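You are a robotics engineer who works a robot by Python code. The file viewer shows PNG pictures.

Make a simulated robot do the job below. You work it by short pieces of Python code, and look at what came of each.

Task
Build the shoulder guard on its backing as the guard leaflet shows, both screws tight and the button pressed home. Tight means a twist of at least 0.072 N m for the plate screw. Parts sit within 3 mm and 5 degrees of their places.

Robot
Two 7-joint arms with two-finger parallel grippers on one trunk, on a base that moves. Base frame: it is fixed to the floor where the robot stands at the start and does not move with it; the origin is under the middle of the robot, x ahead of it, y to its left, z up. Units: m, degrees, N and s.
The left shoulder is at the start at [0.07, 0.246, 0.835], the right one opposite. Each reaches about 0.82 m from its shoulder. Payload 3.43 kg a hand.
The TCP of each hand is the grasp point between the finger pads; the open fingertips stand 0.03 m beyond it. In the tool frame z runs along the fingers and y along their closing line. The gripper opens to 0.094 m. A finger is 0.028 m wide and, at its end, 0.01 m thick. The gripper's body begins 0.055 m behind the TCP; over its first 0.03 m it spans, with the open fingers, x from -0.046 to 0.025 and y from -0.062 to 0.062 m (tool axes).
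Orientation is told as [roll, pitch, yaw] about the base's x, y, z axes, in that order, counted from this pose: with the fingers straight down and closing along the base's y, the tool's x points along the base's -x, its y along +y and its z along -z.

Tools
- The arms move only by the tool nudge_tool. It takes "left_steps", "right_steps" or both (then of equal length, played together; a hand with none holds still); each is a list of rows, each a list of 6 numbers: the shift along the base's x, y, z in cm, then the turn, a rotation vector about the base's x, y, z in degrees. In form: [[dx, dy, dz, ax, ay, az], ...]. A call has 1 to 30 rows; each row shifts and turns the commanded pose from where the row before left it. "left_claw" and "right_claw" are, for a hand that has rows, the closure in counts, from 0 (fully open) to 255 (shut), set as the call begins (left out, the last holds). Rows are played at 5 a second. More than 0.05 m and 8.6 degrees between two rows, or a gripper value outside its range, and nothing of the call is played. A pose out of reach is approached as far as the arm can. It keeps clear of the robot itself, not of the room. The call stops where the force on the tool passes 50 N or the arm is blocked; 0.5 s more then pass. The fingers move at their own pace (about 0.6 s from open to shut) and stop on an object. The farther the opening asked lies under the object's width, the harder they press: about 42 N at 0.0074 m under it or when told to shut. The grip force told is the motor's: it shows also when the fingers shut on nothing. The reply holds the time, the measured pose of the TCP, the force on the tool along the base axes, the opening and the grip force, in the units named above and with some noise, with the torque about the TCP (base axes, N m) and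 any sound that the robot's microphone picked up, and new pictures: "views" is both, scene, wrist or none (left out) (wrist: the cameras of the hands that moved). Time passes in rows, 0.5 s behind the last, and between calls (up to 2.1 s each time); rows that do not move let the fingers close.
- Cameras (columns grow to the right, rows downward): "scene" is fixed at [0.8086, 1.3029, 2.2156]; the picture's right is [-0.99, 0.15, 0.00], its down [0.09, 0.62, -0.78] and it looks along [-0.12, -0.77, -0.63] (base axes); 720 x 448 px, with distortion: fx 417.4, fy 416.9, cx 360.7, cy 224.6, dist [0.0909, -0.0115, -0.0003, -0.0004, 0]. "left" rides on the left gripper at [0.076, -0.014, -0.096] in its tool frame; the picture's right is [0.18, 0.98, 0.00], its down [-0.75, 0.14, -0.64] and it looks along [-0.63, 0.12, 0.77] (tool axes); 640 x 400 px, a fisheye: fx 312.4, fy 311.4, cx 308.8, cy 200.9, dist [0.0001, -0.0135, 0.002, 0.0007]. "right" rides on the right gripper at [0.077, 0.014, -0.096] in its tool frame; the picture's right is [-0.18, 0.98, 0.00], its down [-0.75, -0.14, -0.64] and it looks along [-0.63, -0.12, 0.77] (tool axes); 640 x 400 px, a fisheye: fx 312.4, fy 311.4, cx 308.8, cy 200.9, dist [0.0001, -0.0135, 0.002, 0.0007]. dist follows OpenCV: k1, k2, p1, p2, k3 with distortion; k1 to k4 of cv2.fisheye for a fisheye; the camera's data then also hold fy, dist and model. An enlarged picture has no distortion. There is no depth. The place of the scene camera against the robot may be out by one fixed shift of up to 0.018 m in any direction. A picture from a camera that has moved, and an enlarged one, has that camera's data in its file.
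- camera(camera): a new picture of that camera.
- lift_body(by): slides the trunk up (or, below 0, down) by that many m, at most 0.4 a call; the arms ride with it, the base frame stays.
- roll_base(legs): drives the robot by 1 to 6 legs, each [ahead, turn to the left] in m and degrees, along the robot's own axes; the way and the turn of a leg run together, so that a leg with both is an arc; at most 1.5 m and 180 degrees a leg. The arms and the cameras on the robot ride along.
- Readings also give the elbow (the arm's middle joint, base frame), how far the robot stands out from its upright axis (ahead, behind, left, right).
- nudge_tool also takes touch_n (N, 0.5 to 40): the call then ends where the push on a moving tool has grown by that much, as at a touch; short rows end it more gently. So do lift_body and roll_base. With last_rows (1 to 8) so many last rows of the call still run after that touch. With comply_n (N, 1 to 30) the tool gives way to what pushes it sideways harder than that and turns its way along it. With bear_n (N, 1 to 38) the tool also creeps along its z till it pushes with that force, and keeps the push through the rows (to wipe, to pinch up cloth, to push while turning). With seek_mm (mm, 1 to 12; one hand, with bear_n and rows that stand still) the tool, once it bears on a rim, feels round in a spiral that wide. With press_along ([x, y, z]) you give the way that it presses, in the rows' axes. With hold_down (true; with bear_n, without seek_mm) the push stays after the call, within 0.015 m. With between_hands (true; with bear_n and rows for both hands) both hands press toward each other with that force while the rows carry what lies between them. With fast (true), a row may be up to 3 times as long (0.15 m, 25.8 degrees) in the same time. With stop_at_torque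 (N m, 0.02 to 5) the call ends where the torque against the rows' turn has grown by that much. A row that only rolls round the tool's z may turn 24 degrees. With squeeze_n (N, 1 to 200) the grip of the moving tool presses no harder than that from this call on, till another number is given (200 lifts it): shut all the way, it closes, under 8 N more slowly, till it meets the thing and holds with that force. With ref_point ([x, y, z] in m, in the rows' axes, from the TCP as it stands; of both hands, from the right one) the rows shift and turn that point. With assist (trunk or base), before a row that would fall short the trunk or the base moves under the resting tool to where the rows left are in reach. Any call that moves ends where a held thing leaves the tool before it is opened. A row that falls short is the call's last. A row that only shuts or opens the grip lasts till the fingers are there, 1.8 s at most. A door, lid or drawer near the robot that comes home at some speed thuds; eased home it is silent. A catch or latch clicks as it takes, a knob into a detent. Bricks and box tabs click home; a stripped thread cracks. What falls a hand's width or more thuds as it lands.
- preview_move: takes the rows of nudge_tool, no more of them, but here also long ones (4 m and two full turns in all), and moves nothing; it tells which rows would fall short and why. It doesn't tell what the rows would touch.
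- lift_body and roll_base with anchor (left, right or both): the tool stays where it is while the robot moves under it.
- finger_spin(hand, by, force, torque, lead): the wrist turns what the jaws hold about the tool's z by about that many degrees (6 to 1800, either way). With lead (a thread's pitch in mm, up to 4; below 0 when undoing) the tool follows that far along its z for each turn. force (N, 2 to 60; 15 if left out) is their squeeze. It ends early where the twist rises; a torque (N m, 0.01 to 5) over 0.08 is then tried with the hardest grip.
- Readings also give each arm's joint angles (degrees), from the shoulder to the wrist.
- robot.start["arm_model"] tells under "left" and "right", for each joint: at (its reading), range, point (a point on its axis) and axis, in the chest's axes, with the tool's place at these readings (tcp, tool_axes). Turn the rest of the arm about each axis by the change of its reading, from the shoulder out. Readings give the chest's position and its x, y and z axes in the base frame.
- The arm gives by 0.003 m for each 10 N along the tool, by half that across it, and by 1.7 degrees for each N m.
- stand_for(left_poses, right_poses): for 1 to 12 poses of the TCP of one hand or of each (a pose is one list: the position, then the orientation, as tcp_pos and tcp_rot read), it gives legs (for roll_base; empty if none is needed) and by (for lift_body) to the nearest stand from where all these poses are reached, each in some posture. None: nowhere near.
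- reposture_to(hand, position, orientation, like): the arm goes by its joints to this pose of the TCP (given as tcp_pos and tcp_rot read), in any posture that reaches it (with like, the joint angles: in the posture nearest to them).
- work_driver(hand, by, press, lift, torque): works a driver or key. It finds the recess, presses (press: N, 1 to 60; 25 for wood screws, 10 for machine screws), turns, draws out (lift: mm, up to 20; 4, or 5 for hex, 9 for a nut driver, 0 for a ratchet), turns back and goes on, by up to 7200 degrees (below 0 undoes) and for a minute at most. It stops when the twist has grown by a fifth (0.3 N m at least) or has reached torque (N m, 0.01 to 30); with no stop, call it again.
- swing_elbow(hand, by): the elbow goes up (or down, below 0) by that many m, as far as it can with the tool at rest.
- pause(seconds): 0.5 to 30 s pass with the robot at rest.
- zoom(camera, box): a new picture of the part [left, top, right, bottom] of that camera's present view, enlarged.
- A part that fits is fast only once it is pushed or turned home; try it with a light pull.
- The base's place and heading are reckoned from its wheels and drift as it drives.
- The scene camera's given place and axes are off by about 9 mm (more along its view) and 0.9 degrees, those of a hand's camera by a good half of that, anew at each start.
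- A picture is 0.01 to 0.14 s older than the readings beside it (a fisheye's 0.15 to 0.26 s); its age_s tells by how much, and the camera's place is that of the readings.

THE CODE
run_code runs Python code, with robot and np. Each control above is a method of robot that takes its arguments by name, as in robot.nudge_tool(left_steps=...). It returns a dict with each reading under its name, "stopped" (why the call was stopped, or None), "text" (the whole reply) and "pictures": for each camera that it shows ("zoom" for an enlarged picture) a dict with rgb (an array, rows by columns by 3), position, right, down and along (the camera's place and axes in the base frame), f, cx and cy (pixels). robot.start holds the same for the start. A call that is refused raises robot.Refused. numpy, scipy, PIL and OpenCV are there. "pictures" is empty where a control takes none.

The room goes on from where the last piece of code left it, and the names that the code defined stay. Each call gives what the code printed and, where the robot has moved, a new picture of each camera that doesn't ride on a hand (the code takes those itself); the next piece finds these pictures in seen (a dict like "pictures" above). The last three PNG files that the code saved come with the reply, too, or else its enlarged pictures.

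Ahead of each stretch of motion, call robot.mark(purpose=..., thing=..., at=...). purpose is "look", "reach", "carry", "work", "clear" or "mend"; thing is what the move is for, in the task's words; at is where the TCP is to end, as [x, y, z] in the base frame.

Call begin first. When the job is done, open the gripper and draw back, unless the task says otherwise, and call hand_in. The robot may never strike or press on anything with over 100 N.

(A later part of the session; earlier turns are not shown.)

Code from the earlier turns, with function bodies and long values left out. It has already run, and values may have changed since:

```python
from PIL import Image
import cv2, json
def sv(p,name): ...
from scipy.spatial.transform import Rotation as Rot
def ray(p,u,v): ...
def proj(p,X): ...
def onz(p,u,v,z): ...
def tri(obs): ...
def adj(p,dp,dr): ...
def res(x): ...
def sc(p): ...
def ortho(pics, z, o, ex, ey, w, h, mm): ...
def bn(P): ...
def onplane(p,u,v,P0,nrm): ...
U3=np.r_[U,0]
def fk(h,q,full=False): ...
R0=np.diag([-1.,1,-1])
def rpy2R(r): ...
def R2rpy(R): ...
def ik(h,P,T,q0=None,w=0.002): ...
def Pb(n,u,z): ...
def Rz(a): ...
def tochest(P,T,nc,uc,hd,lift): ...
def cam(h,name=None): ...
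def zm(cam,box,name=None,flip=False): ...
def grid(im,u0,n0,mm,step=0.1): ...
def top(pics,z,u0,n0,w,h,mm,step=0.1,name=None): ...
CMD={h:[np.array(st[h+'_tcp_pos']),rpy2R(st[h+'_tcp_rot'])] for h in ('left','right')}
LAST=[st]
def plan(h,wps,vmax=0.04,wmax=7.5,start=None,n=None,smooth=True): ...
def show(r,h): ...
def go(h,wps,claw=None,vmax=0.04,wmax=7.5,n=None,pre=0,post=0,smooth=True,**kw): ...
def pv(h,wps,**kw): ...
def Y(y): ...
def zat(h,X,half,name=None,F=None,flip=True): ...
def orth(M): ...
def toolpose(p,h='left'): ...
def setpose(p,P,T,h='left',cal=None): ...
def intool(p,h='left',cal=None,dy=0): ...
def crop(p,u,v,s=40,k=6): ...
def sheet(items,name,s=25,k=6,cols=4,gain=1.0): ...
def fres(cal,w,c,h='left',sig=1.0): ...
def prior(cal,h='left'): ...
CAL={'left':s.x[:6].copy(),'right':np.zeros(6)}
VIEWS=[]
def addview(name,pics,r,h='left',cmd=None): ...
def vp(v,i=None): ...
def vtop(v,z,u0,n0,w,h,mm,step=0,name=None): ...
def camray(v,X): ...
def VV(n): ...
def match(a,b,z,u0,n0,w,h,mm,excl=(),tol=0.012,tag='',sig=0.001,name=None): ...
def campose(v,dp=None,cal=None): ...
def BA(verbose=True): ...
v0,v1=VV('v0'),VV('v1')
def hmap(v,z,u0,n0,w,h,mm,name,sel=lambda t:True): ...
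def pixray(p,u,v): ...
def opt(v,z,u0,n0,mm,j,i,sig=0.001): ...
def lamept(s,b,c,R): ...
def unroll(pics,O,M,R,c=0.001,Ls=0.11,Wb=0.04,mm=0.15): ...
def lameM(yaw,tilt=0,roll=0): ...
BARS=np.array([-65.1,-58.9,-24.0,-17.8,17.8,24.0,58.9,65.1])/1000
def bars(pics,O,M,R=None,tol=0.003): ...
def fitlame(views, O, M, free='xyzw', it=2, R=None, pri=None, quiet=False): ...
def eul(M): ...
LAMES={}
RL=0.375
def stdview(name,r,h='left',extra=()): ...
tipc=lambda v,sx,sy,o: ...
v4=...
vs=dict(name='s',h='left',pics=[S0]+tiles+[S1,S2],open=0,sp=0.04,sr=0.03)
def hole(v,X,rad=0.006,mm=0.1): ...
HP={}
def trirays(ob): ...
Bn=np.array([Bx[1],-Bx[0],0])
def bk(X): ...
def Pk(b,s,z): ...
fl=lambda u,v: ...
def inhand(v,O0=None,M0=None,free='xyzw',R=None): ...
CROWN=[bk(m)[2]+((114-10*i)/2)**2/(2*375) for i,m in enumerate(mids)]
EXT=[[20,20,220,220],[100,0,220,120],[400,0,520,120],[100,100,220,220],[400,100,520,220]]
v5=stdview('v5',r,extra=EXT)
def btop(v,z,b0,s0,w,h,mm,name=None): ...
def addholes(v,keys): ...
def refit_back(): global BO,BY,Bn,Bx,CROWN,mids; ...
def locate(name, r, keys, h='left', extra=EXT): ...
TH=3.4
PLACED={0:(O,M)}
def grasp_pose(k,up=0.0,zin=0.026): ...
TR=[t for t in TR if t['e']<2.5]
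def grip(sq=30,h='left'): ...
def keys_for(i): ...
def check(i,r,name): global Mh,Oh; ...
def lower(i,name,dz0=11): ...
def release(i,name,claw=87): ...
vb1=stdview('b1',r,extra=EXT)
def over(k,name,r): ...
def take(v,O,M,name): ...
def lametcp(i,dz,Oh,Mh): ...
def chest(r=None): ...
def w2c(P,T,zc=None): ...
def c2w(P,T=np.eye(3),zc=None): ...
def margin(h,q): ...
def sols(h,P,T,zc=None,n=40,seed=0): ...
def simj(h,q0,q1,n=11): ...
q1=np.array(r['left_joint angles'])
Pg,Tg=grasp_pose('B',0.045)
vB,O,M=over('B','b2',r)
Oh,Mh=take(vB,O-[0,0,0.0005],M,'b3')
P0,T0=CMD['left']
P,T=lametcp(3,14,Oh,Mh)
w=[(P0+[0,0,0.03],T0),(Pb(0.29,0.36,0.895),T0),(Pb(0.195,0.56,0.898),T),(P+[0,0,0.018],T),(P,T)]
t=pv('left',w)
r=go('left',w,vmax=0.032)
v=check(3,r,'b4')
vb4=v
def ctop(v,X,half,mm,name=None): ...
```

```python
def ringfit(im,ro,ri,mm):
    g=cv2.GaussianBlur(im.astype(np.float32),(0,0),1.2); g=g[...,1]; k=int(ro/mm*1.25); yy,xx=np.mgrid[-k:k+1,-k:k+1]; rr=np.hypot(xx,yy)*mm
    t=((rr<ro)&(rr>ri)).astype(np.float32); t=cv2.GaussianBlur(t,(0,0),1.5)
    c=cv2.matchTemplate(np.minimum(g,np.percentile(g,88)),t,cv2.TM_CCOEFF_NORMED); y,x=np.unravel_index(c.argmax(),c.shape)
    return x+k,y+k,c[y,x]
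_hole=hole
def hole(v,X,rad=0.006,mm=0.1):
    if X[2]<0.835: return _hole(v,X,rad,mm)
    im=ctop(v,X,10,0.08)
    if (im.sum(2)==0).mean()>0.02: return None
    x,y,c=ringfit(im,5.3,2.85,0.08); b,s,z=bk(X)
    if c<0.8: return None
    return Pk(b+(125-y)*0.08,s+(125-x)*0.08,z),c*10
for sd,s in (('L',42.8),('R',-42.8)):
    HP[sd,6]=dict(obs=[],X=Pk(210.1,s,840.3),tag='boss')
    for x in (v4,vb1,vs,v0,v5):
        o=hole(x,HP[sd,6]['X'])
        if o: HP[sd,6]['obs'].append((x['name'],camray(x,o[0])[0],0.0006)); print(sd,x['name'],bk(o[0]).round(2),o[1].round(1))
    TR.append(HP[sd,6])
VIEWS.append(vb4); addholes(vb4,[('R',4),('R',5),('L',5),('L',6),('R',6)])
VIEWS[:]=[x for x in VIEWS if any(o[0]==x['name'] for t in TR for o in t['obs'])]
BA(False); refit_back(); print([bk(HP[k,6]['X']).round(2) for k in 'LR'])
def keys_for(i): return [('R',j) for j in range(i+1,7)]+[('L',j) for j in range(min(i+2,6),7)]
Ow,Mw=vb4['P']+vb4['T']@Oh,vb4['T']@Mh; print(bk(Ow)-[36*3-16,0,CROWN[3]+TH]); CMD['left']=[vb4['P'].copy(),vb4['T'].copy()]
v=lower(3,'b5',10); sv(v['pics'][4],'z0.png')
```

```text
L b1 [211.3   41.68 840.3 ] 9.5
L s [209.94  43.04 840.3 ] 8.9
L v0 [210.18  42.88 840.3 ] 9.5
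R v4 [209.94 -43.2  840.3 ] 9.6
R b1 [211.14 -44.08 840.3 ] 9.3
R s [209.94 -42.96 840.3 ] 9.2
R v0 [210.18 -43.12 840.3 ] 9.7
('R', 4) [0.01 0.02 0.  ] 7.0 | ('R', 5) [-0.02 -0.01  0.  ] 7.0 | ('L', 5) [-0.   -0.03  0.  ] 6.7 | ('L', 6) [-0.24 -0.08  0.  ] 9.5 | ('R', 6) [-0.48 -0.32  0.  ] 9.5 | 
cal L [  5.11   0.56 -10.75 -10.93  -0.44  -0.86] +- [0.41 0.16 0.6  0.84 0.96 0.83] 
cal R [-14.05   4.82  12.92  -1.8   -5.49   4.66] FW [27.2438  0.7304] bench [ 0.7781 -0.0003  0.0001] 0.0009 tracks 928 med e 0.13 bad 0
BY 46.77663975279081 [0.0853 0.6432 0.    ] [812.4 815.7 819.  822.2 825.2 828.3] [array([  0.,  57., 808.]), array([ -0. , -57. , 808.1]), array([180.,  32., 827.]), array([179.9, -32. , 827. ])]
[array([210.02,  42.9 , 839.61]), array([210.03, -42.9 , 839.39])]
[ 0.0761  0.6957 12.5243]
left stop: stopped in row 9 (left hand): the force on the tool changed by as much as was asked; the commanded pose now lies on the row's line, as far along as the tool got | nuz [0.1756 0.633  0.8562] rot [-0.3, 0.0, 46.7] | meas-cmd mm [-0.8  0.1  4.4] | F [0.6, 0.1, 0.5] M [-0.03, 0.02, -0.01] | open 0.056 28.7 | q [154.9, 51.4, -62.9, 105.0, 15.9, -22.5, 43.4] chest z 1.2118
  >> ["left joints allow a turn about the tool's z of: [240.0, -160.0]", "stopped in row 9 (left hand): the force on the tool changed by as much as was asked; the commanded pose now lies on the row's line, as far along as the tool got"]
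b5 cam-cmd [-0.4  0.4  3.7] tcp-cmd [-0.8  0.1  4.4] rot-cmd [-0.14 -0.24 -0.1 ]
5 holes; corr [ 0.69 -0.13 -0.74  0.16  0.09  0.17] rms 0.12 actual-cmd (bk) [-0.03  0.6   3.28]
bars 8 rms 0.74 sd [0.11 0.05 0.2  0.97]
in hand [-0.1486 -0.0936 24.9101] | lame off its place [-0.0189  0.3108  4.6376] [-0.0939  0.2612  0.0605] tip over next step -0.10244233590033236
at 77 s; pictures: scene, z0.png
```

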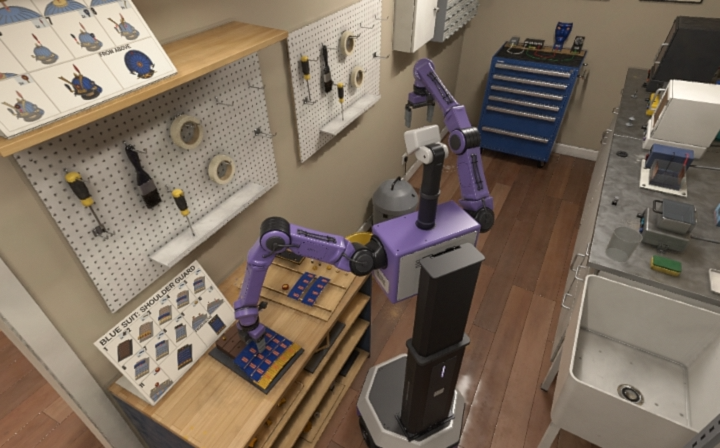

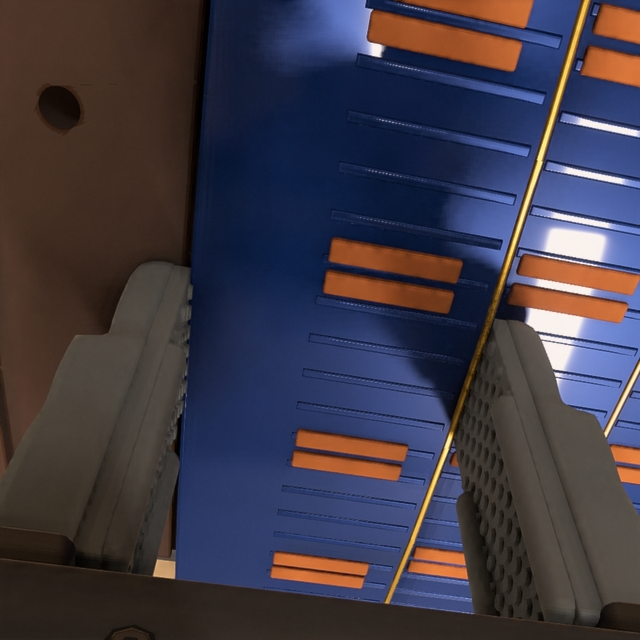

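```python
v=release(3,'b6')
O,M=PLACED[3]; assert np.abs(bk(O)-[36*3-16,0,CROWN[3]+TH]).max()<1.2
P0,T0=CMD['left']; Pg,Tg=grasp_pose('D',0.028+0.08)
w=[(P0+[0,0,0.03],T0),(Pb(0.18,0.50,0.925),Y(51)),(Pb(0.15,0.33,0.943),Tg),(Pg,Tg)]
t=pv('left',w); print(t); assert 'every row' in t
robot.mark(purpose='reach',thing='168 mm blue lame',at=list(grasp_pose('D')[0]))
r=go('left',w,vmax=0.035)
vd0=stdview('d0',r,extra=EXT)
def lift(by):
    r=robot.lift_body(by=by); LAST.append(r)
    for h in CMD: CMD[h][0]=CMD[h][0]+[0,0,by]
    show(r,'left'); return r
r=lift(-0.08)
vD,O,M=over('D','d1',r)
```

```text
left stop: None | nuz [0.1757 0.633  0.8562] rot [-0.4, 0.0, 46.7] | meas-cmd mm [-0.8 -0.4  0.8] | F [0.7, 0.1, 1.5] M [-0.02, -0.04, 0.01] | open 0.0637 0.1 | q [155.0, 51.5, -62.9, 105.0, 15.9, -22.4, 43.3] chest z 1.2118
  >> ["left joints allow a turn about the tool's z of: [240.0, -160.0]"]
b6 cam-cmd [-0.4 -0.1 -0. ] tcp-cmd [-0.8 -0.4  0.8] rot-cmd [-0.07 -0.08 -0.02]
5 holes; corr [ 0.85 -0.24 -0.91  0.29  0.14 -0.24] rms 0.19 actual-cmd (bk) [ 0.24  0.08 -0.52]
bars 8 rms 0.86 sd [0.1  0.06 0.19 1.08]
seated off [-0.0807  0.0121 -0.3269] [-0.2301  0.      0.    ]
every row is in reach
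left stop: None | nuz [0.1307 0.2764 0.9443] rot [0.2, -0.1, 55.6] | meas-cmd mm [-1.8 -1.4  2.9] | F [-0.2, 0.7, 0.1] M [-0.02, 0.0, 0.0] | open 0.062 0.0 | q [148.0, -4.2, -15.0, 133.9, 42.0, -22.6, 89.8] chest z 1.2118
  >> ["left joints allow a turn about the tool's z of: [360.0, -80.0]"]
d0 cam-cmd [-1.2 -1.3  2.3] tcp-cmd [-1.8 -1.4  2.9] rot-cmd [0.19 0.12 0.19]
left stop: None | nuz [0.1299 0.2762 0.8666] rot [0.2, 0.0, 55.6] | meas-cmd mm [-2.6 -1.7  5.2] | F [0.8, 0.3, -0.9] M [-0.01, 0.0, 0.02] | open 0.062 0.1 | q [148.1, -3.7, -14.9, 133.9, 40.8, -22.3, 90.7] chest z 1.1342
d1 cam-cmd [-2.  -0.5  3.5] tcp-cmd [-2.6 -1.7  5.2] rot-cmd [0.12 0.17 0.16]
bars 8 rms 0.6 sd [0.11 0.06 0.23 1.15]
single view [0.1321 0.2783 0.8098] [-124.5782    0.        0.    ] earlier [0.1324 0.2778 0.8074] [-124.5544    0.        0.    ]
at 82 s; pictures: scene, z1.png, left.png, z2.png
```

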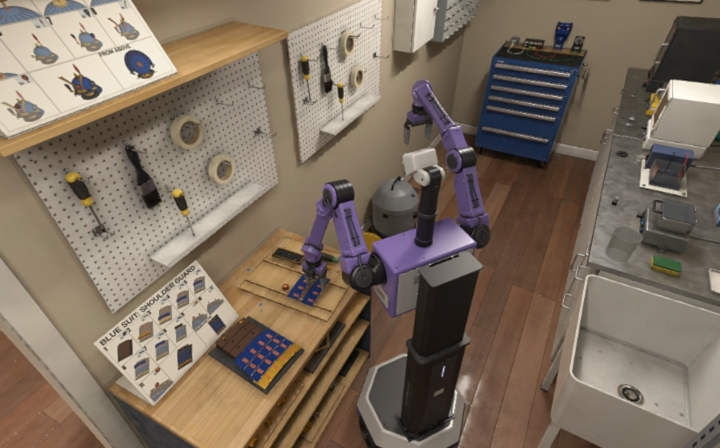

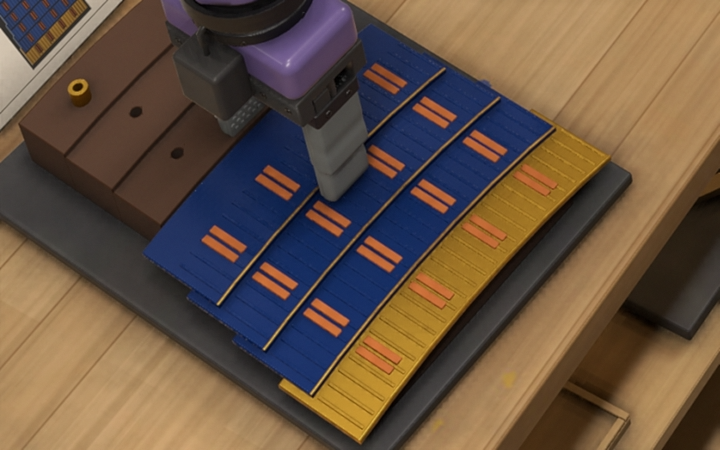

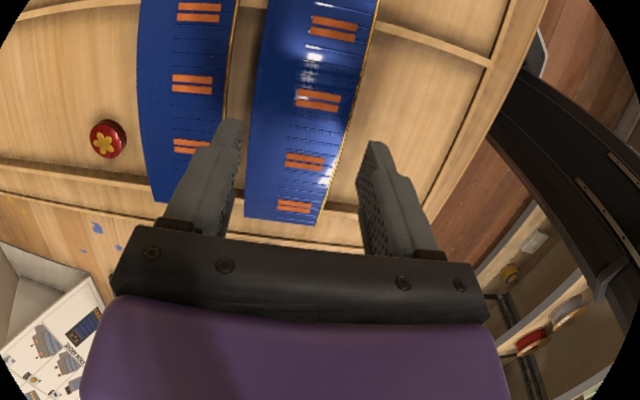

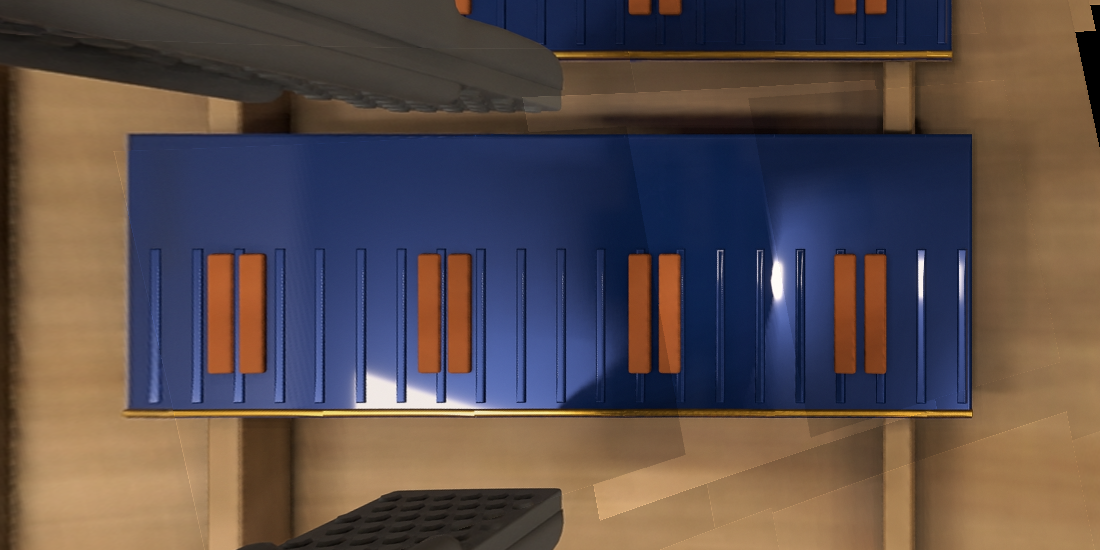

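```python
Oh,Mh=take(vD,O-[0,0,0.0005],M,'d3')
P0,T0=CMD['left']; P,T=lametcp(4,14,Oh,Mh)
w=[(P0+[0,0,0.03],T0),(Pb(0.18,0.37,0.895),T0),(Pb(0.21,0.56,0.90),T),(P+[0,0,0.018],T),(P,T)]
t=pv('left',w); print(t); assert 'every row' in t
robot.mark(purpose='carry',thing='168 mm blue lame to the fifth row',at=list(lametcp(4,4,Oh,Mh)[0]))
r=go('left',w,vmax=0.032)
v=check(4,r,'d4'); sv(v['pics'][0],'left.png')
```

```text
left stop: None | nuz [0.1328 0.2775 0.835 ] rot [0.3, 0.0, 55.6] | meas-cmd mm [ 0.7 -0.8 -0.1] | F [0.9, -0.3, 0.3] M [0.0, 0.01, -0.01] | open 0.062 0.0 | q [142.2, 0.4, -13.9, 131.7, 40.2, -16.4, 87.1] chest z 1.1342
  >> ["left joints allow a turn about the tool's z of: [360.0, -100.0]"]
d3 cam-cmd [ 0.   1.1 -0.4] tcp-cmd [ 0.7 -0.8 -0.1] rot-cmd [0.15 0.19 0.17]
bars 8 rms 0.71 sd [0.1  0.05 0.19 0.98]
before grip [ 0.7007 -0.2864 27.2945] [179.7169   0.2426  -0.0107]
Traceback (most recent call last):
  File "code66", line 2, in <module>
    Oh,Mh=take(vD,O-[0,0,0.0005],M,'d3')
          ~~~~^^^^^^^^^^^^^^^^^^^^^^^^^^
  File "code55", line 7, in take
    assert 0.0235<Oi[2]<0.0268 and abs(Oi[1])<0.0025
           ^^^^^^^^^^^^^^^^^^^^^^^^^^^^^^^^^^^^^^^^^
AssertionError
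at 83 s; pictures: scene, z2.png
```

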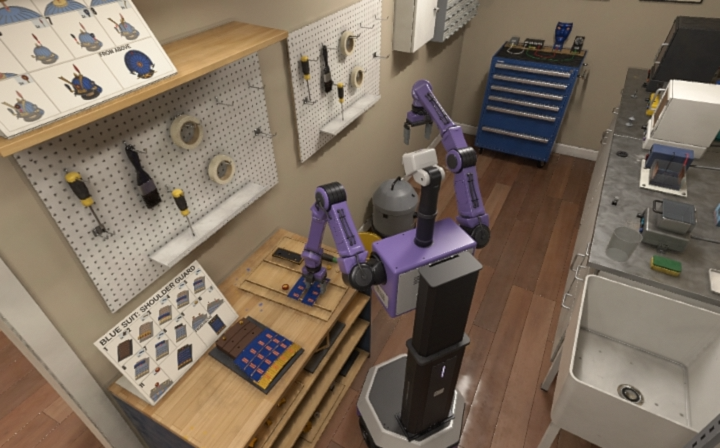

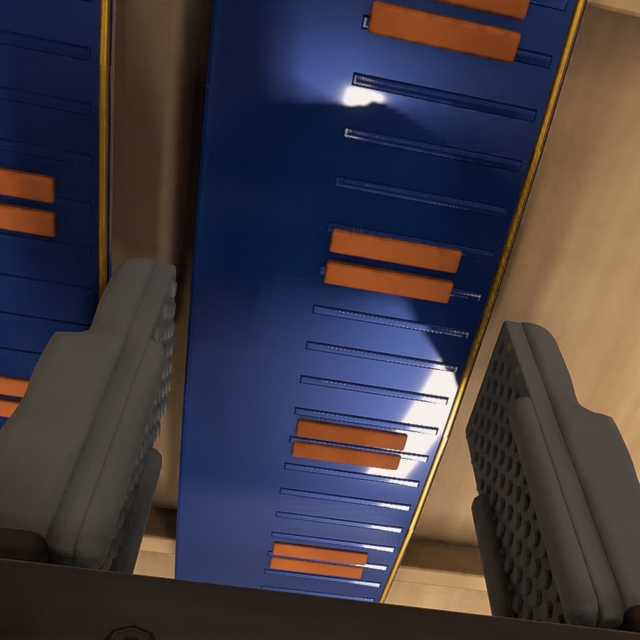

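```python
def take2(Oi,Mi,name):
    r=grip(); u=stdview(name+'g',r); VIEWS.pop(); Oi,Mi=inhand(u,Oi,Mi); print('gripped',Oi*1000,eul(R0@Mi))
    assert 0.054<r['left_opening']<0.057 and Oi[2]<0.0272
    return Oi,Mi
P0,T0=CMD['left']; r=go('left',[(P0-[0,0,0.0016],T0)],n=1,smooth=False)
Oh,Mh=take2(np.array([0.0007,0,0.0255]),R0@lameM(179.7),'d3')
P0,T0=CMD['left']; P,T=lametcp(4,14,Oh,Mh)
w=[(P0+[0,0,0.03],T0),(Pb(0.18,0.37,0.895),T0),(Pb(0.21,0.56,0.90),T),(P+[0,0,0.018],T),(P,T)]
t=pv('left',w); print(t); assert 'every row' in t
robot.mark(purpose='carry',thing='168 mm blue lame to the fifth row',at=list(lametcp(4,4,Oh,Mh)[0]))
r=go('left',w,vmax=0.032)
v=check(4,r,'d4'); sv(v['pics'][0],'left.png')
```

```text
left stop: None | nuz [0.1325 0.2783 0.8333] rot [0.3, 0.0, 55.6] | meas-cmd mm [ 0.4 -0.  -0.2] | F [-0.1, -0.1, 0.1] M [-0.02, -0.03, 0.01] | open 0.062 0.1 | q [141.8, 0.6, -13.8, 131.5, 40.2, -16.0, 86.9] chest z 1.1342
  >> ["left joints allow a turn about the tool's z of: [360.0, -100.0]"]
left stop: None | nuz [0.1325 0.2781 0.8332] rot [0.1, 0.0, 55.6] | meas-cmd mm [ 0.4 -0.2 -0.3] | F [-0.4, 0.1, 1.4] M [-0.03, 0.05, 0.04] | open 0.0557 25.4 | q [141.8, 0.6, -13.7, 131.6, 40.2, -15.7, 86.9] chest z 1.1342
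  >> ["left joints allow a turn about the tool's z of: [360.0, -100.0]"]
d3g cam-cmd [ 0.4  1.2 -1.1] tcp-cmd [ 0.4 -0.2 -0.3] rot-cmd [0.04 0.06 0.19]
bars 8 rms 0.66 sd [0.1  0.05 0.18 1.02]
gripped [ 0.7921 -0.1946 23.3303] [179.7141   0.       0.    ]
every row is in reach
left stop: None | nuz [0.2152 0.6295 0.8656] rot [0.1, 0.2, 47.3] | meas-cmd mm [ 3.  -0.3 -0.3] | F [-0.6, 0.7, -0.1] M [0.03, -0.01, 0.04] | open 0.0557 25.5 | q [155.4, 37.8, -64.3, 104.3, 24.2, -38.4, 49.4] chest z 1.1338
  >> ["left joints allow a turn about the tool's z of: [240.0, -150.0]"]
d4 cam-cmd [ 3.  -1.  -0.9] tcp-cmd [ 3.  -0.3 -0.3] rot-cmd [-0.13  0.12  0.3 ]
3 holes; corr [ 0.01  0.24 -0.11  0.14  0.05 -0.6 ] rms 0.22 actual-cmd (bk) [ 2.89 -0.14 -0.72]
bars 8 rms 1.22 sd [0.11 0.06 0.19 1.04]
in hand [ 0.8047 -0.1875 23.4129] | lame off its place [ 2.7842 -0.6207 13.2006] [ 0.1602 -0.0025 -0.1728] tip over next step 6.809273295453909
at 89 s; pictures: scene, left.png
```

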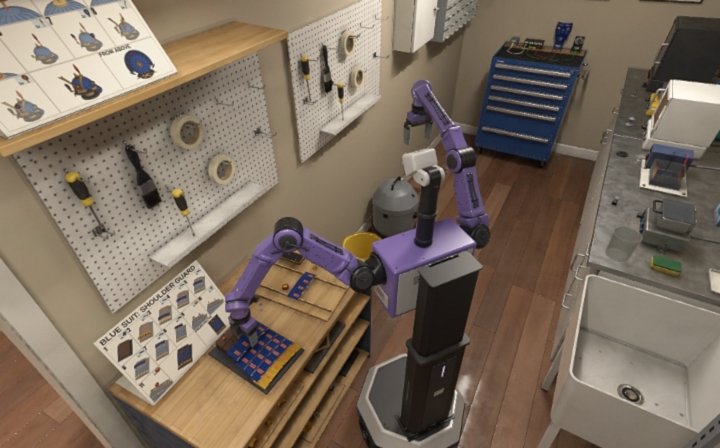

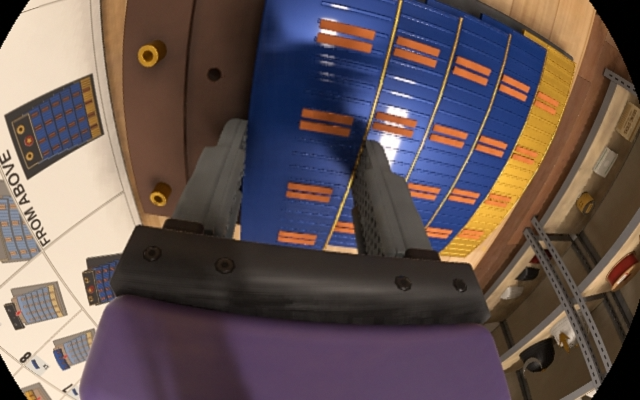

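```python
ims=[unroll([intool(p,'left',CAL['left']) for p in v['pics']],Oh,Mh@Rot.from_euler('x',t,degrees=True).as_matrix(),RL,c=0.0006,mm=0.15,Wb=0.032,Ls=0.09)[0] for t in (0,)]
im=ims[0]
for s in BARS: x=int((s+0.09)/0.00015); cv2.line(im,(x,0),(x,im.shape[0]),(0,255,0),1)
for b in (0.028,-0.028): y=int((0.032-b)/0.00015); cv2.line(im,(0,y),(im.shape[1],y),(0,255,0),1)
Image.fromarray(im).save('z0.png')
```

```text
at 89 s; pictures: z0.png
```

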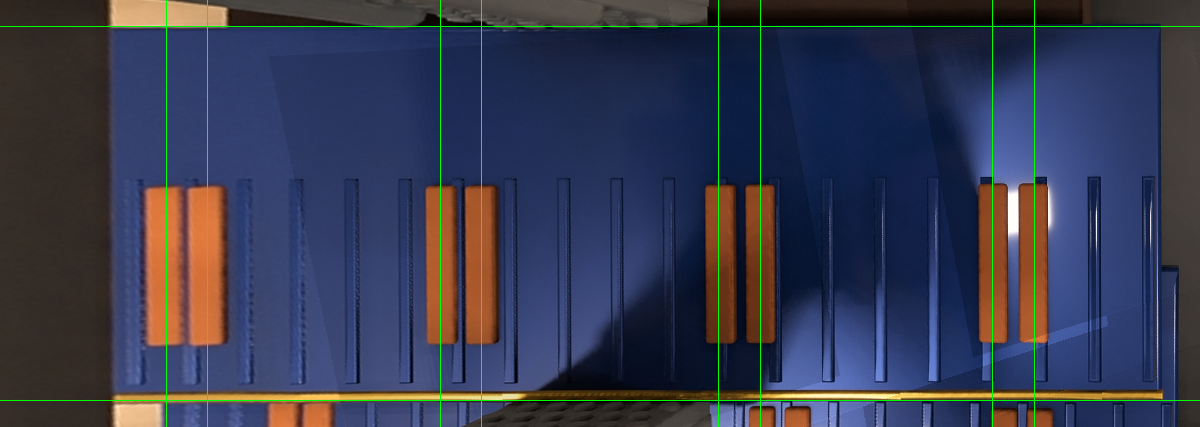

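```python
v=lower(4,'d5',11); sv(v['pics'][4],'z0.png')
```

```text
left stop: stopped in row 7 (left hand): the force on the tool changed by as much as was asked; the commanded pose now lies on the row's line, as far along as the tool got | nuz [0.2123 0.6299 0.8593] rot [-0.1, 0.2, 46.9] | meas-cmd mm [0.  0.1 5.8] | F [0.0, 0.0, 0.0] M [0.02, 0.01, 0.01] | open 0.0557 25.7 | q [155.5, 38.3, -64.4, 104.6, 23.9, -37.5, 48.4] chest z 1.1337
  >> ["left joints allow a turn about the tool's z of: [240.0, -150.0]", "stopped in row 7 (left hand): the force on the tool changed by as much as was asked; the commanded pose now lies on the row's line, as far along as the tool got"]
d5 cam-cmd [-0.1  1.   7.2] tcp-cmd [0.  0.1 5.8] rot-cmd [-0.15  0.09 -0.29]
3 holes; corr [-0.65 -0.13 -1.26  0.15  0.11 -0.45] rms 0.1 actual-cmd (bk) [-0.5   0.02  5.22]
bars 6 rms 0.89 sd [0.12 0.07 0.27 1.45]
in hand [ 0.7006 -0.1049 23.676 ] | lame off its place [-0.6786 -0.3452  6.4609] [-0.2699  0.0321 -0.1704] tip over next step 0.3499883584354846
at 90 s; pictures: scene, z0.png
```

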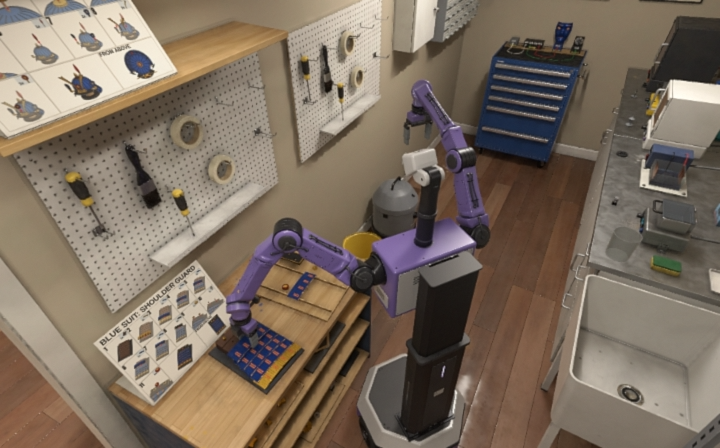

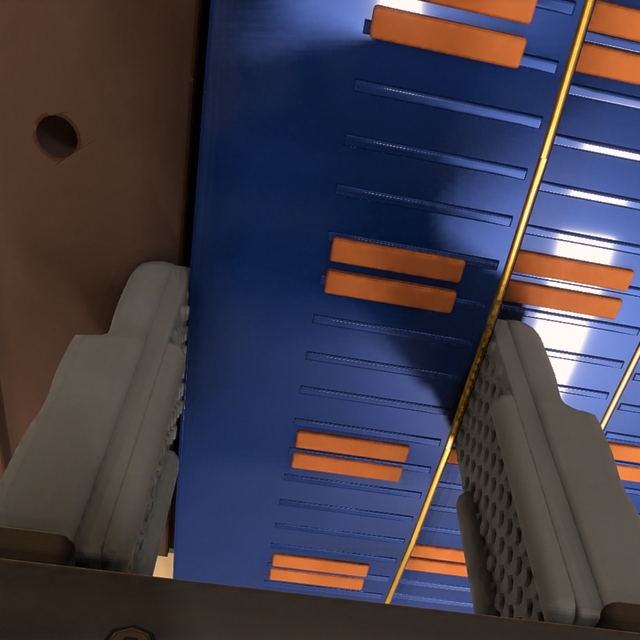

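```python
P0,T0=CMD['left']; r=go('left',[(P0+Bn*0.0005,T0)],n=1,smooth=False)
v=check(4,r,'d6')
```

```text
left stop: None | nuz [0.2121 0.6301 0.8595] rot [-0.2, 0.3, 46.9] | meas-cmd mm [-0.2  0.3  0.7] | F [1.4, -1.3, 0.1] M [-0.07, -0.05, -0.02] | open 0.0557 25.4 | q [155.7, 38.3, -64.5, 104.7, 23.9, -37.3, 48.1] chest z 1.1338
  >> ["left joints allow a turn about the tool's z of: [240.0, -150.0]"]
d6 cam-cmd [-0.8 -0.   1.6] tcp-cmd [-0.2  0.3  0.7] rot-cmd [-0.12 -0.06  0.03]
3 holes; corr [-0.12  0.04 -0.42  0.35 -0.1  -1.16] rms 0.28 actual-cmd (bk) [-0.6   0.06  0.73]
bars 6 rms 0.95 sd [0.12 0.07 0.27 1.49]
in hand [ 0.7141 -0.1156 23.6574] | lame off its place [-0.7249 -0.3131  7.2095] [-0.3504  0.1472 -0.1936] tip over next step 1.1355108755393983
at 91 s; pictures: scene, 596_zoom.png, 597_zoom.png, 598_zoom.png
```

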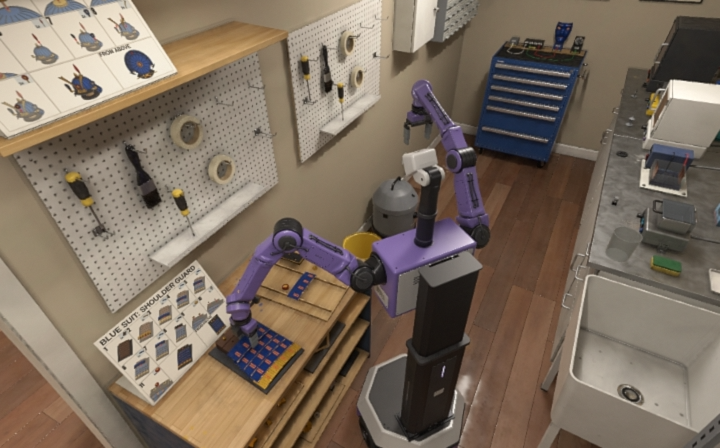

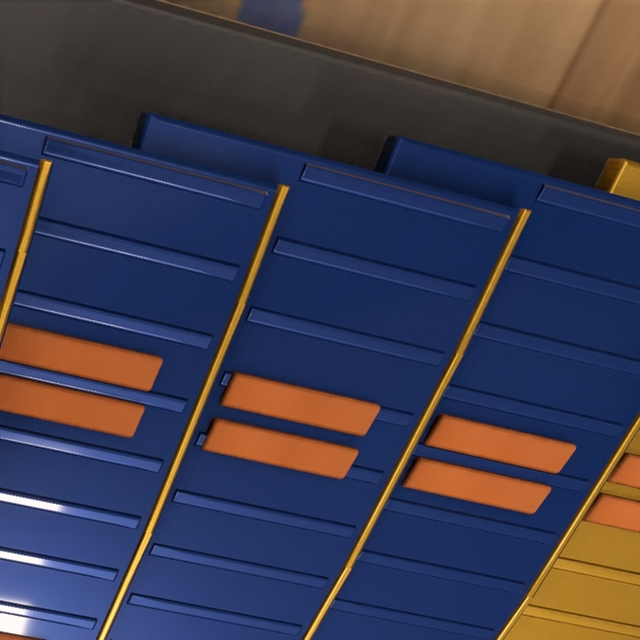

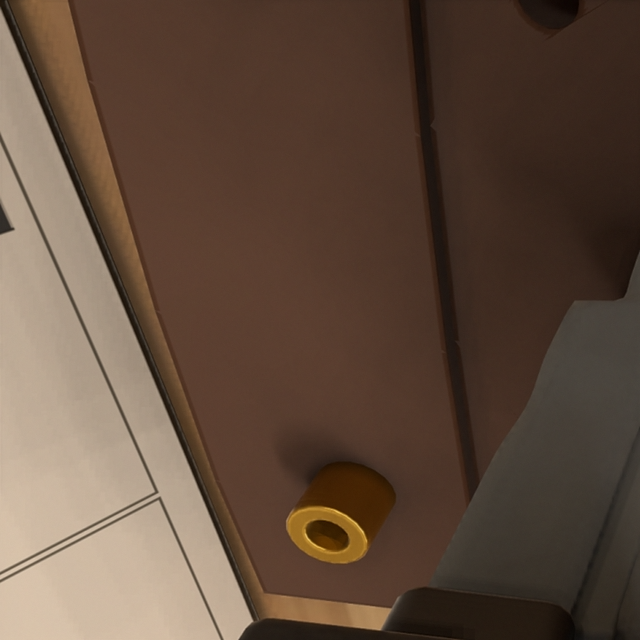

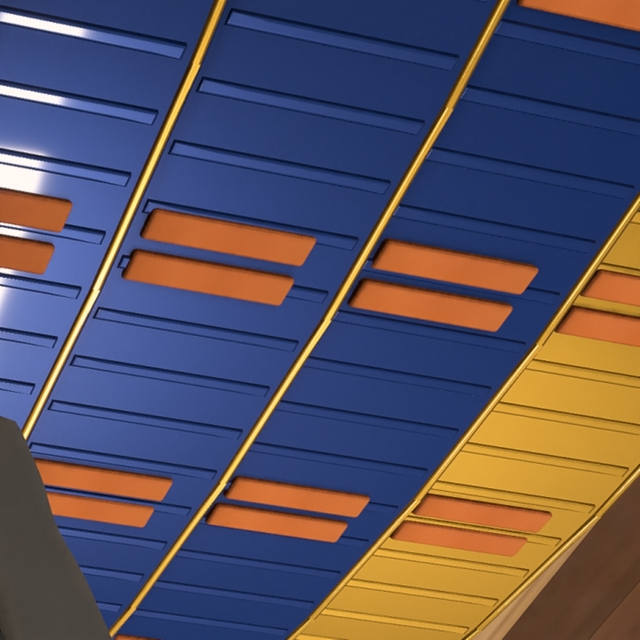

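```python
P1,T1=lametcp(4,7.2,Oh,Mh); P1=P1+Bn*0.0002; P,T=lametcp(4,3.5,Oh,Mh); P=P+Bn*0.0002
rows=plan('left',[(P1,T1)],n=1,smooth=False)+[[0.]*6]+plan('left',[(P,T)],n=4,smooth=False,start=(P1,T1))
r=robot.nudge_tool(left_steps=rows,touch_n=3.5); LAST.append(r); CMD['left']=[P,T]; show(r,'left')
v=check(4,r,'d7'); sv(v['pics'][4],'z0.png')
```

```text
left stop: stopped in row 6 (left hand): the force on the tool changed by as much as was asked; the commanded pose now lies on the row's line, as far along as the tool got | nuz [0.2113 0.6308 0.8597] rot [-0.4, -0.3, 47.1] | meas-cmd mm [-1.2  1.2  3.9] | F [1.0, 0.0, 0.6] M [-0.04, 0.0, -0.07] | open 0.0557 25.4 | q [155.4, 38.3, -64.3, 104.9, 23.9, -36.5, 48.2] chest z 1.1337
  >> ["left joints allow a turn about the tool's z of: [240.0, -150.0]", "stopped in row 6 (left hand): the force on the tool changed by as much as was asked; the commanded pose now lies on the row's line, as far along as the tool got"]
d7 cam-cmd [-0.6 -0.2  3.1] tcp-cmd [-1.2  1.2  3.9] rot-cmd [ 0.03 -0.43 -0.07]
3 holes; corr [ 0.2   0.08 -1.09  0.12  0.11 -0.4 ] rms 0.14 actual-cmd (bk) [-0.83  0.56  2.44]
bars 6 rms 0.88 sd [0.12 0.07 0.27 1.44]
in hand [ 0.706  -0.1059 23.6593] | lame off its place [-0.625   0.3004  5.9333] [-0.0447  0.2854  0.3166] tip over next step -0.0634879386875129
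at 93 s; pictures: scene, z0.png
```

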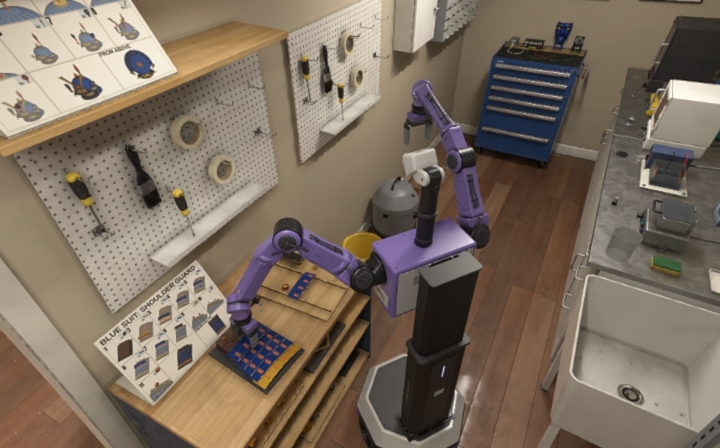

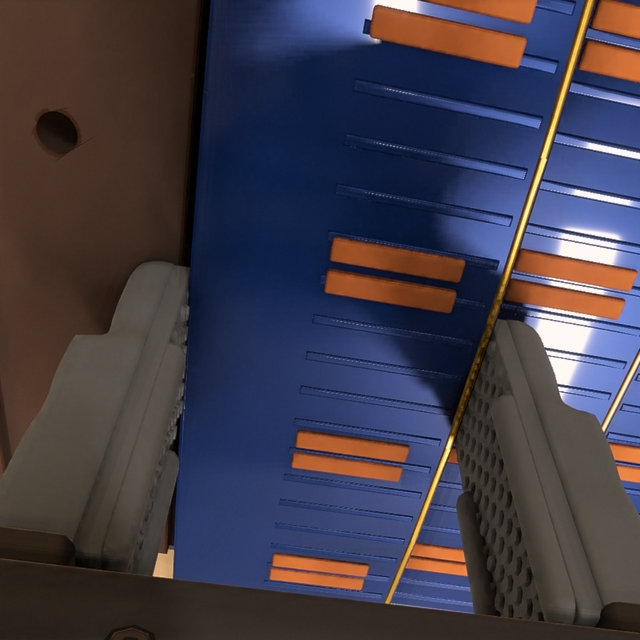

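```python
v=release(4,'d8')
```

```text
left stop: None | nuz [0.211  0.6296 0.861 ] rot [0.1, 0.0, 47.2] | meas-cmd mm [-0.7 -0.7  2.5] | F [-0.3, 0.2, 1.3] M [-0.02, -0.02, 0.0] | open 0.062 0.1 | q [155.2, 38.3, -64.2, 104.7, 24.0, -37.2, 48.6] chest z 1.1338
  >> ["left joints allow a turn about the tool's z of: [240.0, -150.0]"]
d8 cam-cmd [-0.9  0.3  0.1] tcp-cmd [-0.7 -0.7  2.5] rot-cmd [0.1  0.45 0.09]
3 holes; corr [ 0.29 -0.13 -1.42  0.19  0.1  -0.89] rms 0.25 actual-cmd (bk) [-0.5  -0.22 -0.1 ]
bars 8 rms 1.01 sd [0.1  0.06 0.19 1.14]
seated off [-0.4286  0.2862 -0.1196] [-0.0527  0.      0.    ]
at 94 s; pictures: scene, z0.png, z1.png
```

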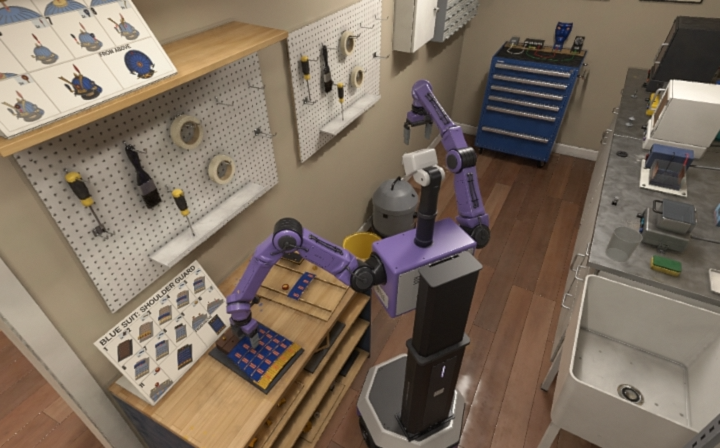

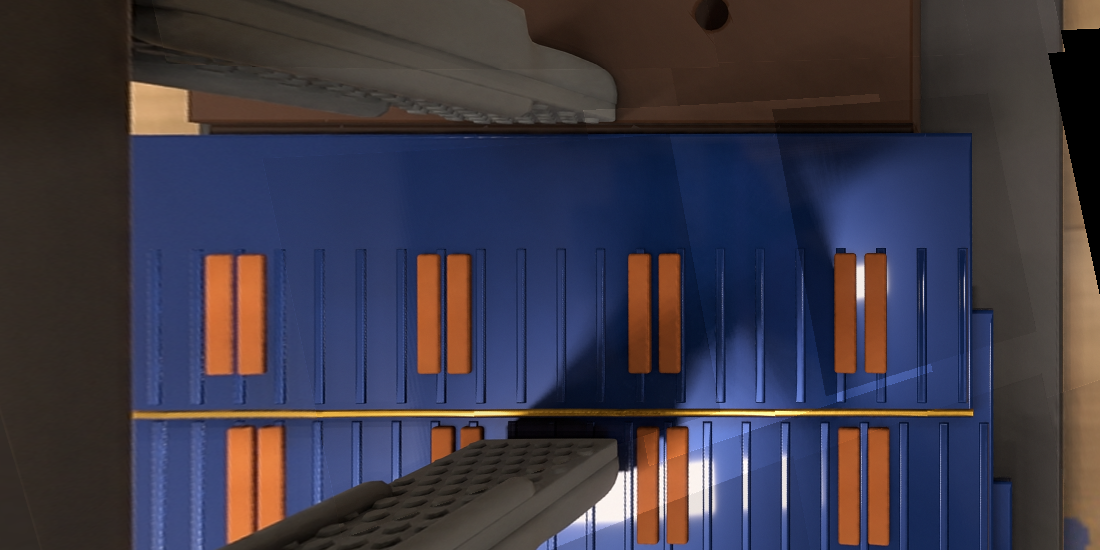

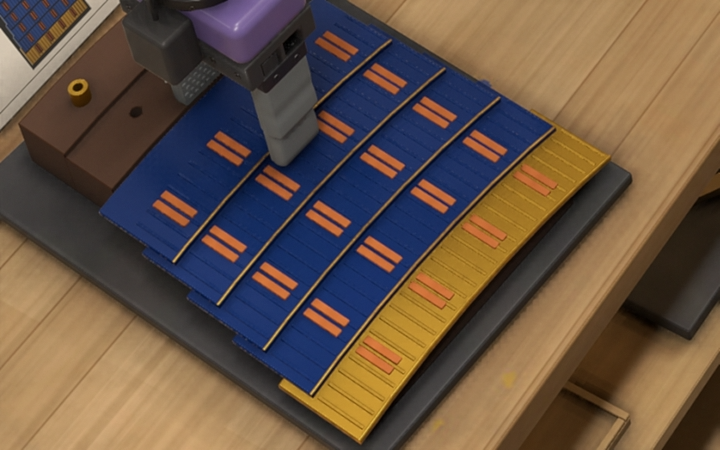

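```python
P0,T0=CMD['left']; Pg,Tg=grasp_pose('C',0.025)
w=[(P0+[0,0,0.03],T0),(Pb(0.21,0.53,0.897),Y(50)),(Pb(0.205,0.32,0.878),Tg),(Pg,Tg)]
t=pv('left',w); print(t); assert 'every row' in t
robot.mark(purpose='reach',thing='shortest blue lame',at=list(grasp_pose('C')[0]))
r=go('left',w,vmax=0.035)
vC,O,M=over('C','c1',r)
vC['pics']+=[zm('left',b) for b in ([300,0,480,10],[130,0,310,10])]
```

```text
every row is in reach
left stop: None | nuz [0.2026 0.2821 0.8615] rot [-0.2, -0.3, 55.4] | meas-cmd mm [-1.9  1.2  2.7] | F [-0.7, -0.5, 0.0] M [-0.02, -0.03, 0.01] | open 0.062 0.0 | q [140.2, -2.6, -21.6, 119.9, 43.1, -31.5, 90.0] chest z 1.1338
  >> ["left joints allow a turn about the tool's z of: [360.0, -90.0]"]
c1 cam-cmd [-2.   0.4  0.6] tcp-cmd [-1.9  1.2  2.7] rot-cmd [ 0.16 -0.34 -0.03]
bars 6 rms 7.32 sd [0.13 0.1  0.31 1.58]
single view [0.205  0.2778 0.8152] [-124.6132    0.        0.    ] earlier [0.2045 0.2809 0.8078] [-124.5237    0.        0.    ]
at 97 s; pictures: scene, left.png, z2.png
```

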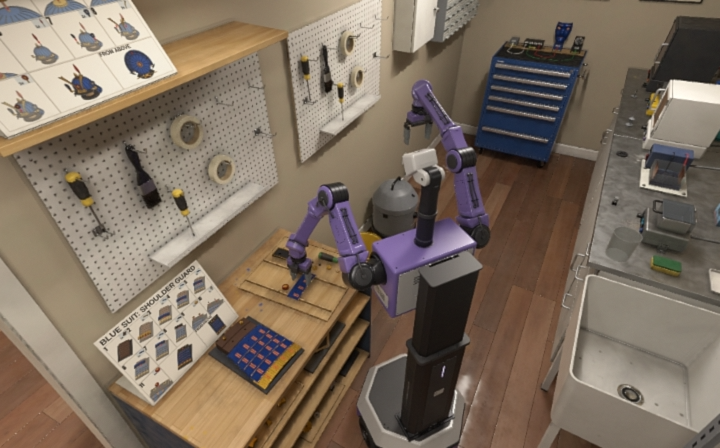

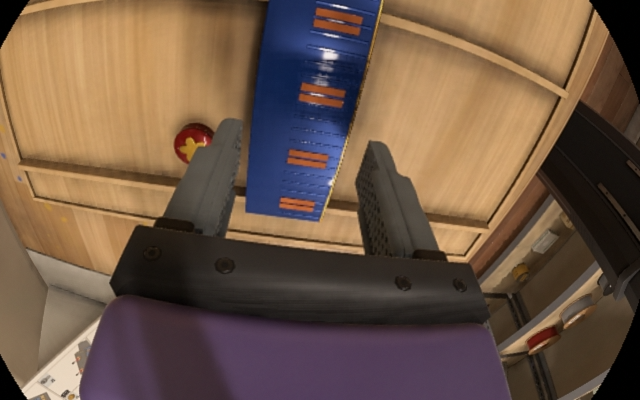

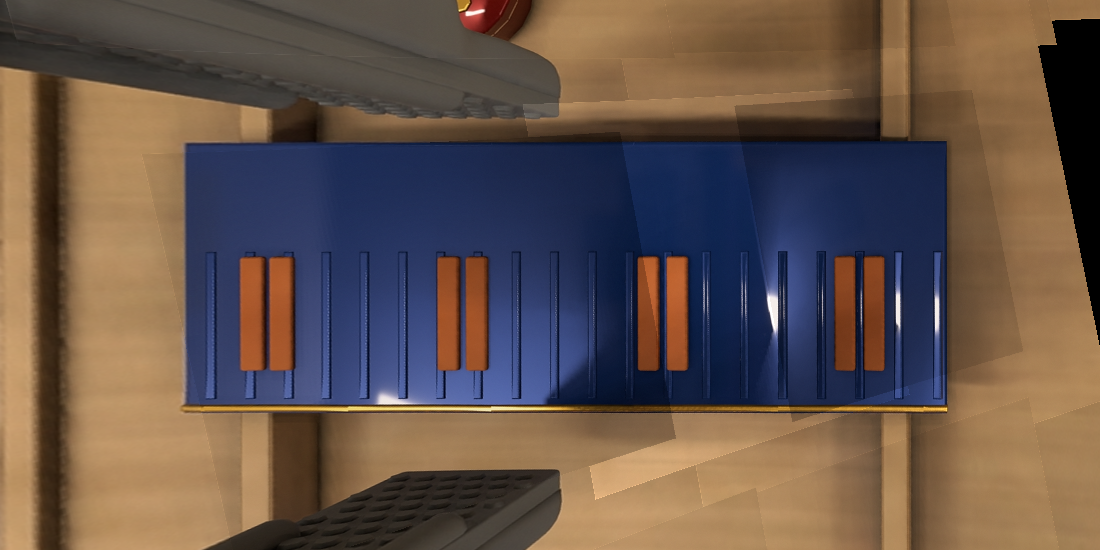

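```python
O,M=fitlame([vp(vC)],LAMES['C'][0]+[0,0,-0.0005],LAMES['C'][1],'xyzw',it=3); print(bn(O),eul(M))
Image.fromarray(unroll(vp(vC),O,M,RL,c=0,mm=0.2,Wb=0.055,Ls=0.11)[0]).save('z0.png')
```

```text
bars 8 rms 0.75 sd [0.11 0.06 0.23 1.15]
[0.2041 0.2786 0.8083] [-124.5556    0.        0.    ]
at 97 s; pictures: z0.png
```

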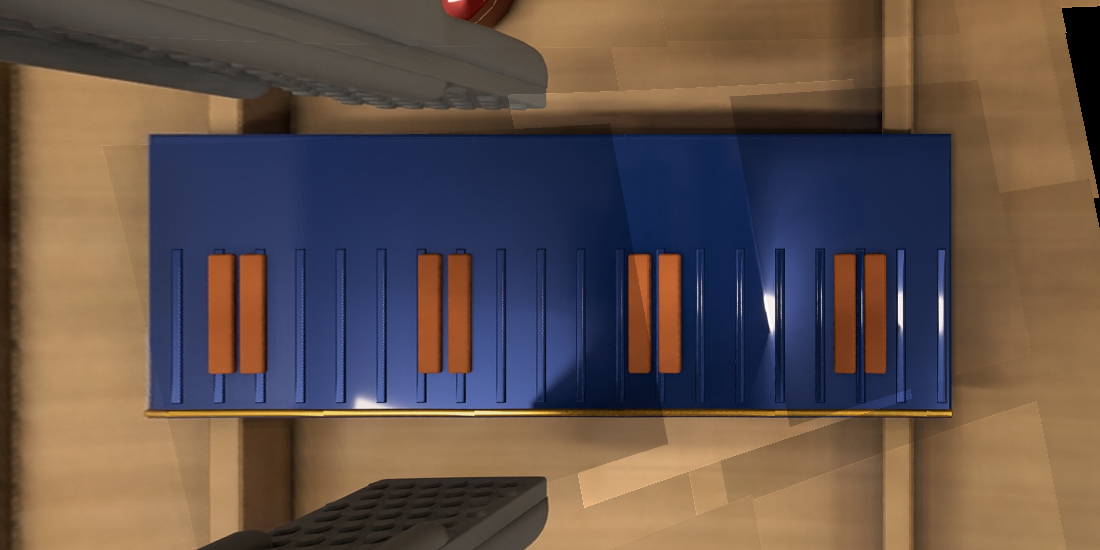

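```python
CMD['left']=[vC['P'].copy(),vC['T'].copy()]
r=go('left',[(O+[0,0,0.0255],Y(eul(M)[0]+180))],vmax=0.02)
u=stdview('c2',r); VIEWS.pop()
Oi,Mi=inhand(u,u['T'].T@(O-u['P']),u['T'].T@M); print('before grip',Oi*1000,eul(R0@Mi))
assert 0.0235<Oi[2]<0.0273 and abs(Oi[1])<0.0025
Oh,Mh=take2(Oi-[0,0,0.0008],Mi,'c3')
P0,T0=CMD['left']; P,T=lametcp(5,14,Oh,Mh)
w=[(P0+[0,0,0.03],T0),(Pb(0.22,0.37,0.897),T0),(Pb(0.24,0.56,0.903),T),(P+[0,0,0.018],T),(P,T)]
t=pv('left',w); print(t); assert 'every row' in t
robot.mark(purpose='carry',thing='shortest blue lame to the sixth row',at=list(lametcp(5,4,Oh,Mh)[0]))
r=go('left',w,vmax=0.032)
v=check(5,r,'c4'); sv(v['pics'][0],'left.png')
O4,M4=fitlame([vp(v)],*PLACED[4],'xyzw',it=2); print('row 5 lame seen from here',bk(O4)-bk(PLACED[4][0]),eul(M4)-eul(PLACED[4][1]))
```

```text
left stop: None | nuz [0.2062 0.2772 0.8343] rot [0.3, 0.0, 55.8] | meas-cmd mm [ 2.1 -1.4  0.5] | F [0.7, -0.4, 0.3] M [0.0, 0.03, -0.05] | open 0.062 0.0 | q [135.2, -0.3, -20.0, 117.1, 43.6, -28.5, 89.0] chest z 1.1338
  >> ["left joints allow a turn about the tool's z of: [360.0, -100.0]"]
c2 cam-cmd [ 2.  -2.6 -1.4] tcp-cmd [ 2.1 -1.4  0.5] rot-cmd [0.15 0.24 0.42]
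bars 8 rms 0.69 sd [0.1  0.05 0.19 1.04]
before grip [-3.0722  1.3357 25.2706] [179.5294   0.2844   0.0147]
left stop: None | nuz [0.2063 0.2772 0.8341] rot [0.3, 0.1, 55.6] | meas-cmd mm [ 2.2 -1.4  0.3] | F [-0.2, 0.5, -0.6] M [-0.03, 0.02, -0.03] | open 0.0562 25.1 | q [135.2, -0.3, -20.0, 117.0, 43.6, -28.6, 88.9] chest z 1.1338
  >> ["left joints allow a turn about the tool's z of: [360.0, -100.0]"]
c3g cam-cmd [ 2.1 -2.7 -1.6] tcp-cmd [ 2.2 -1.4  0.3] rot-cmd [0.14 0.28 0.23]
bars 8 rms 0.82 sd [0.1  0.06 0.19 1.05]
gripped [-3.565  -0.174  23.5505] [179.7839   0.2844   0.0135]
every row is in reach
left stop: None | nuz [0.2478 0.6212 0.8697] rot [0.4, 0.3, 47.3] | meas-cmd mm [ 0.1 -0.3  0.4] | F [-0.4, -0.3, -1.0] M [0.01, 0.01, 0.01] | open 0.0563 25.4 | q [150.1, 37.9, -59.7, 97.9, 26.7, -43.7, 54.0] chest z 1.1338
  >> ["left joints allow a turn about the tool's z of: [250.0, -140.0]"]
c4 cam-cmd [ 0.7 -0.2 -0.8] tcp-cmd [ 0.1 -0.3  0.4] rot-cmd [-0.12  0.27  0.24]
1 holes; corr [-0.21 -0.61 -0.12 -0.02  0.02 -0.04] rms 0.04 actual-cmd (bk) [ 0.71 -0.79 -0.33]
bars 8 rms 1.01 sd [0.12 0.06 0.22 1.06]
in hand [-3.5818 -0.1816 23.7181] | lame off its place [ 0.5544 -1.2915 13.4844] [ 0.1086 -0.1194 -0.2755] tip over next step 7.223742994695317
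bars 4 rms 0.67 sd [0.16 0.3  0.52 3.66]
row 5 lame seen from here [-0.6026  0.0844 -1.0813] [0.0458 0.     0.    ]
at 102 s; pictures: scene, left.png
```

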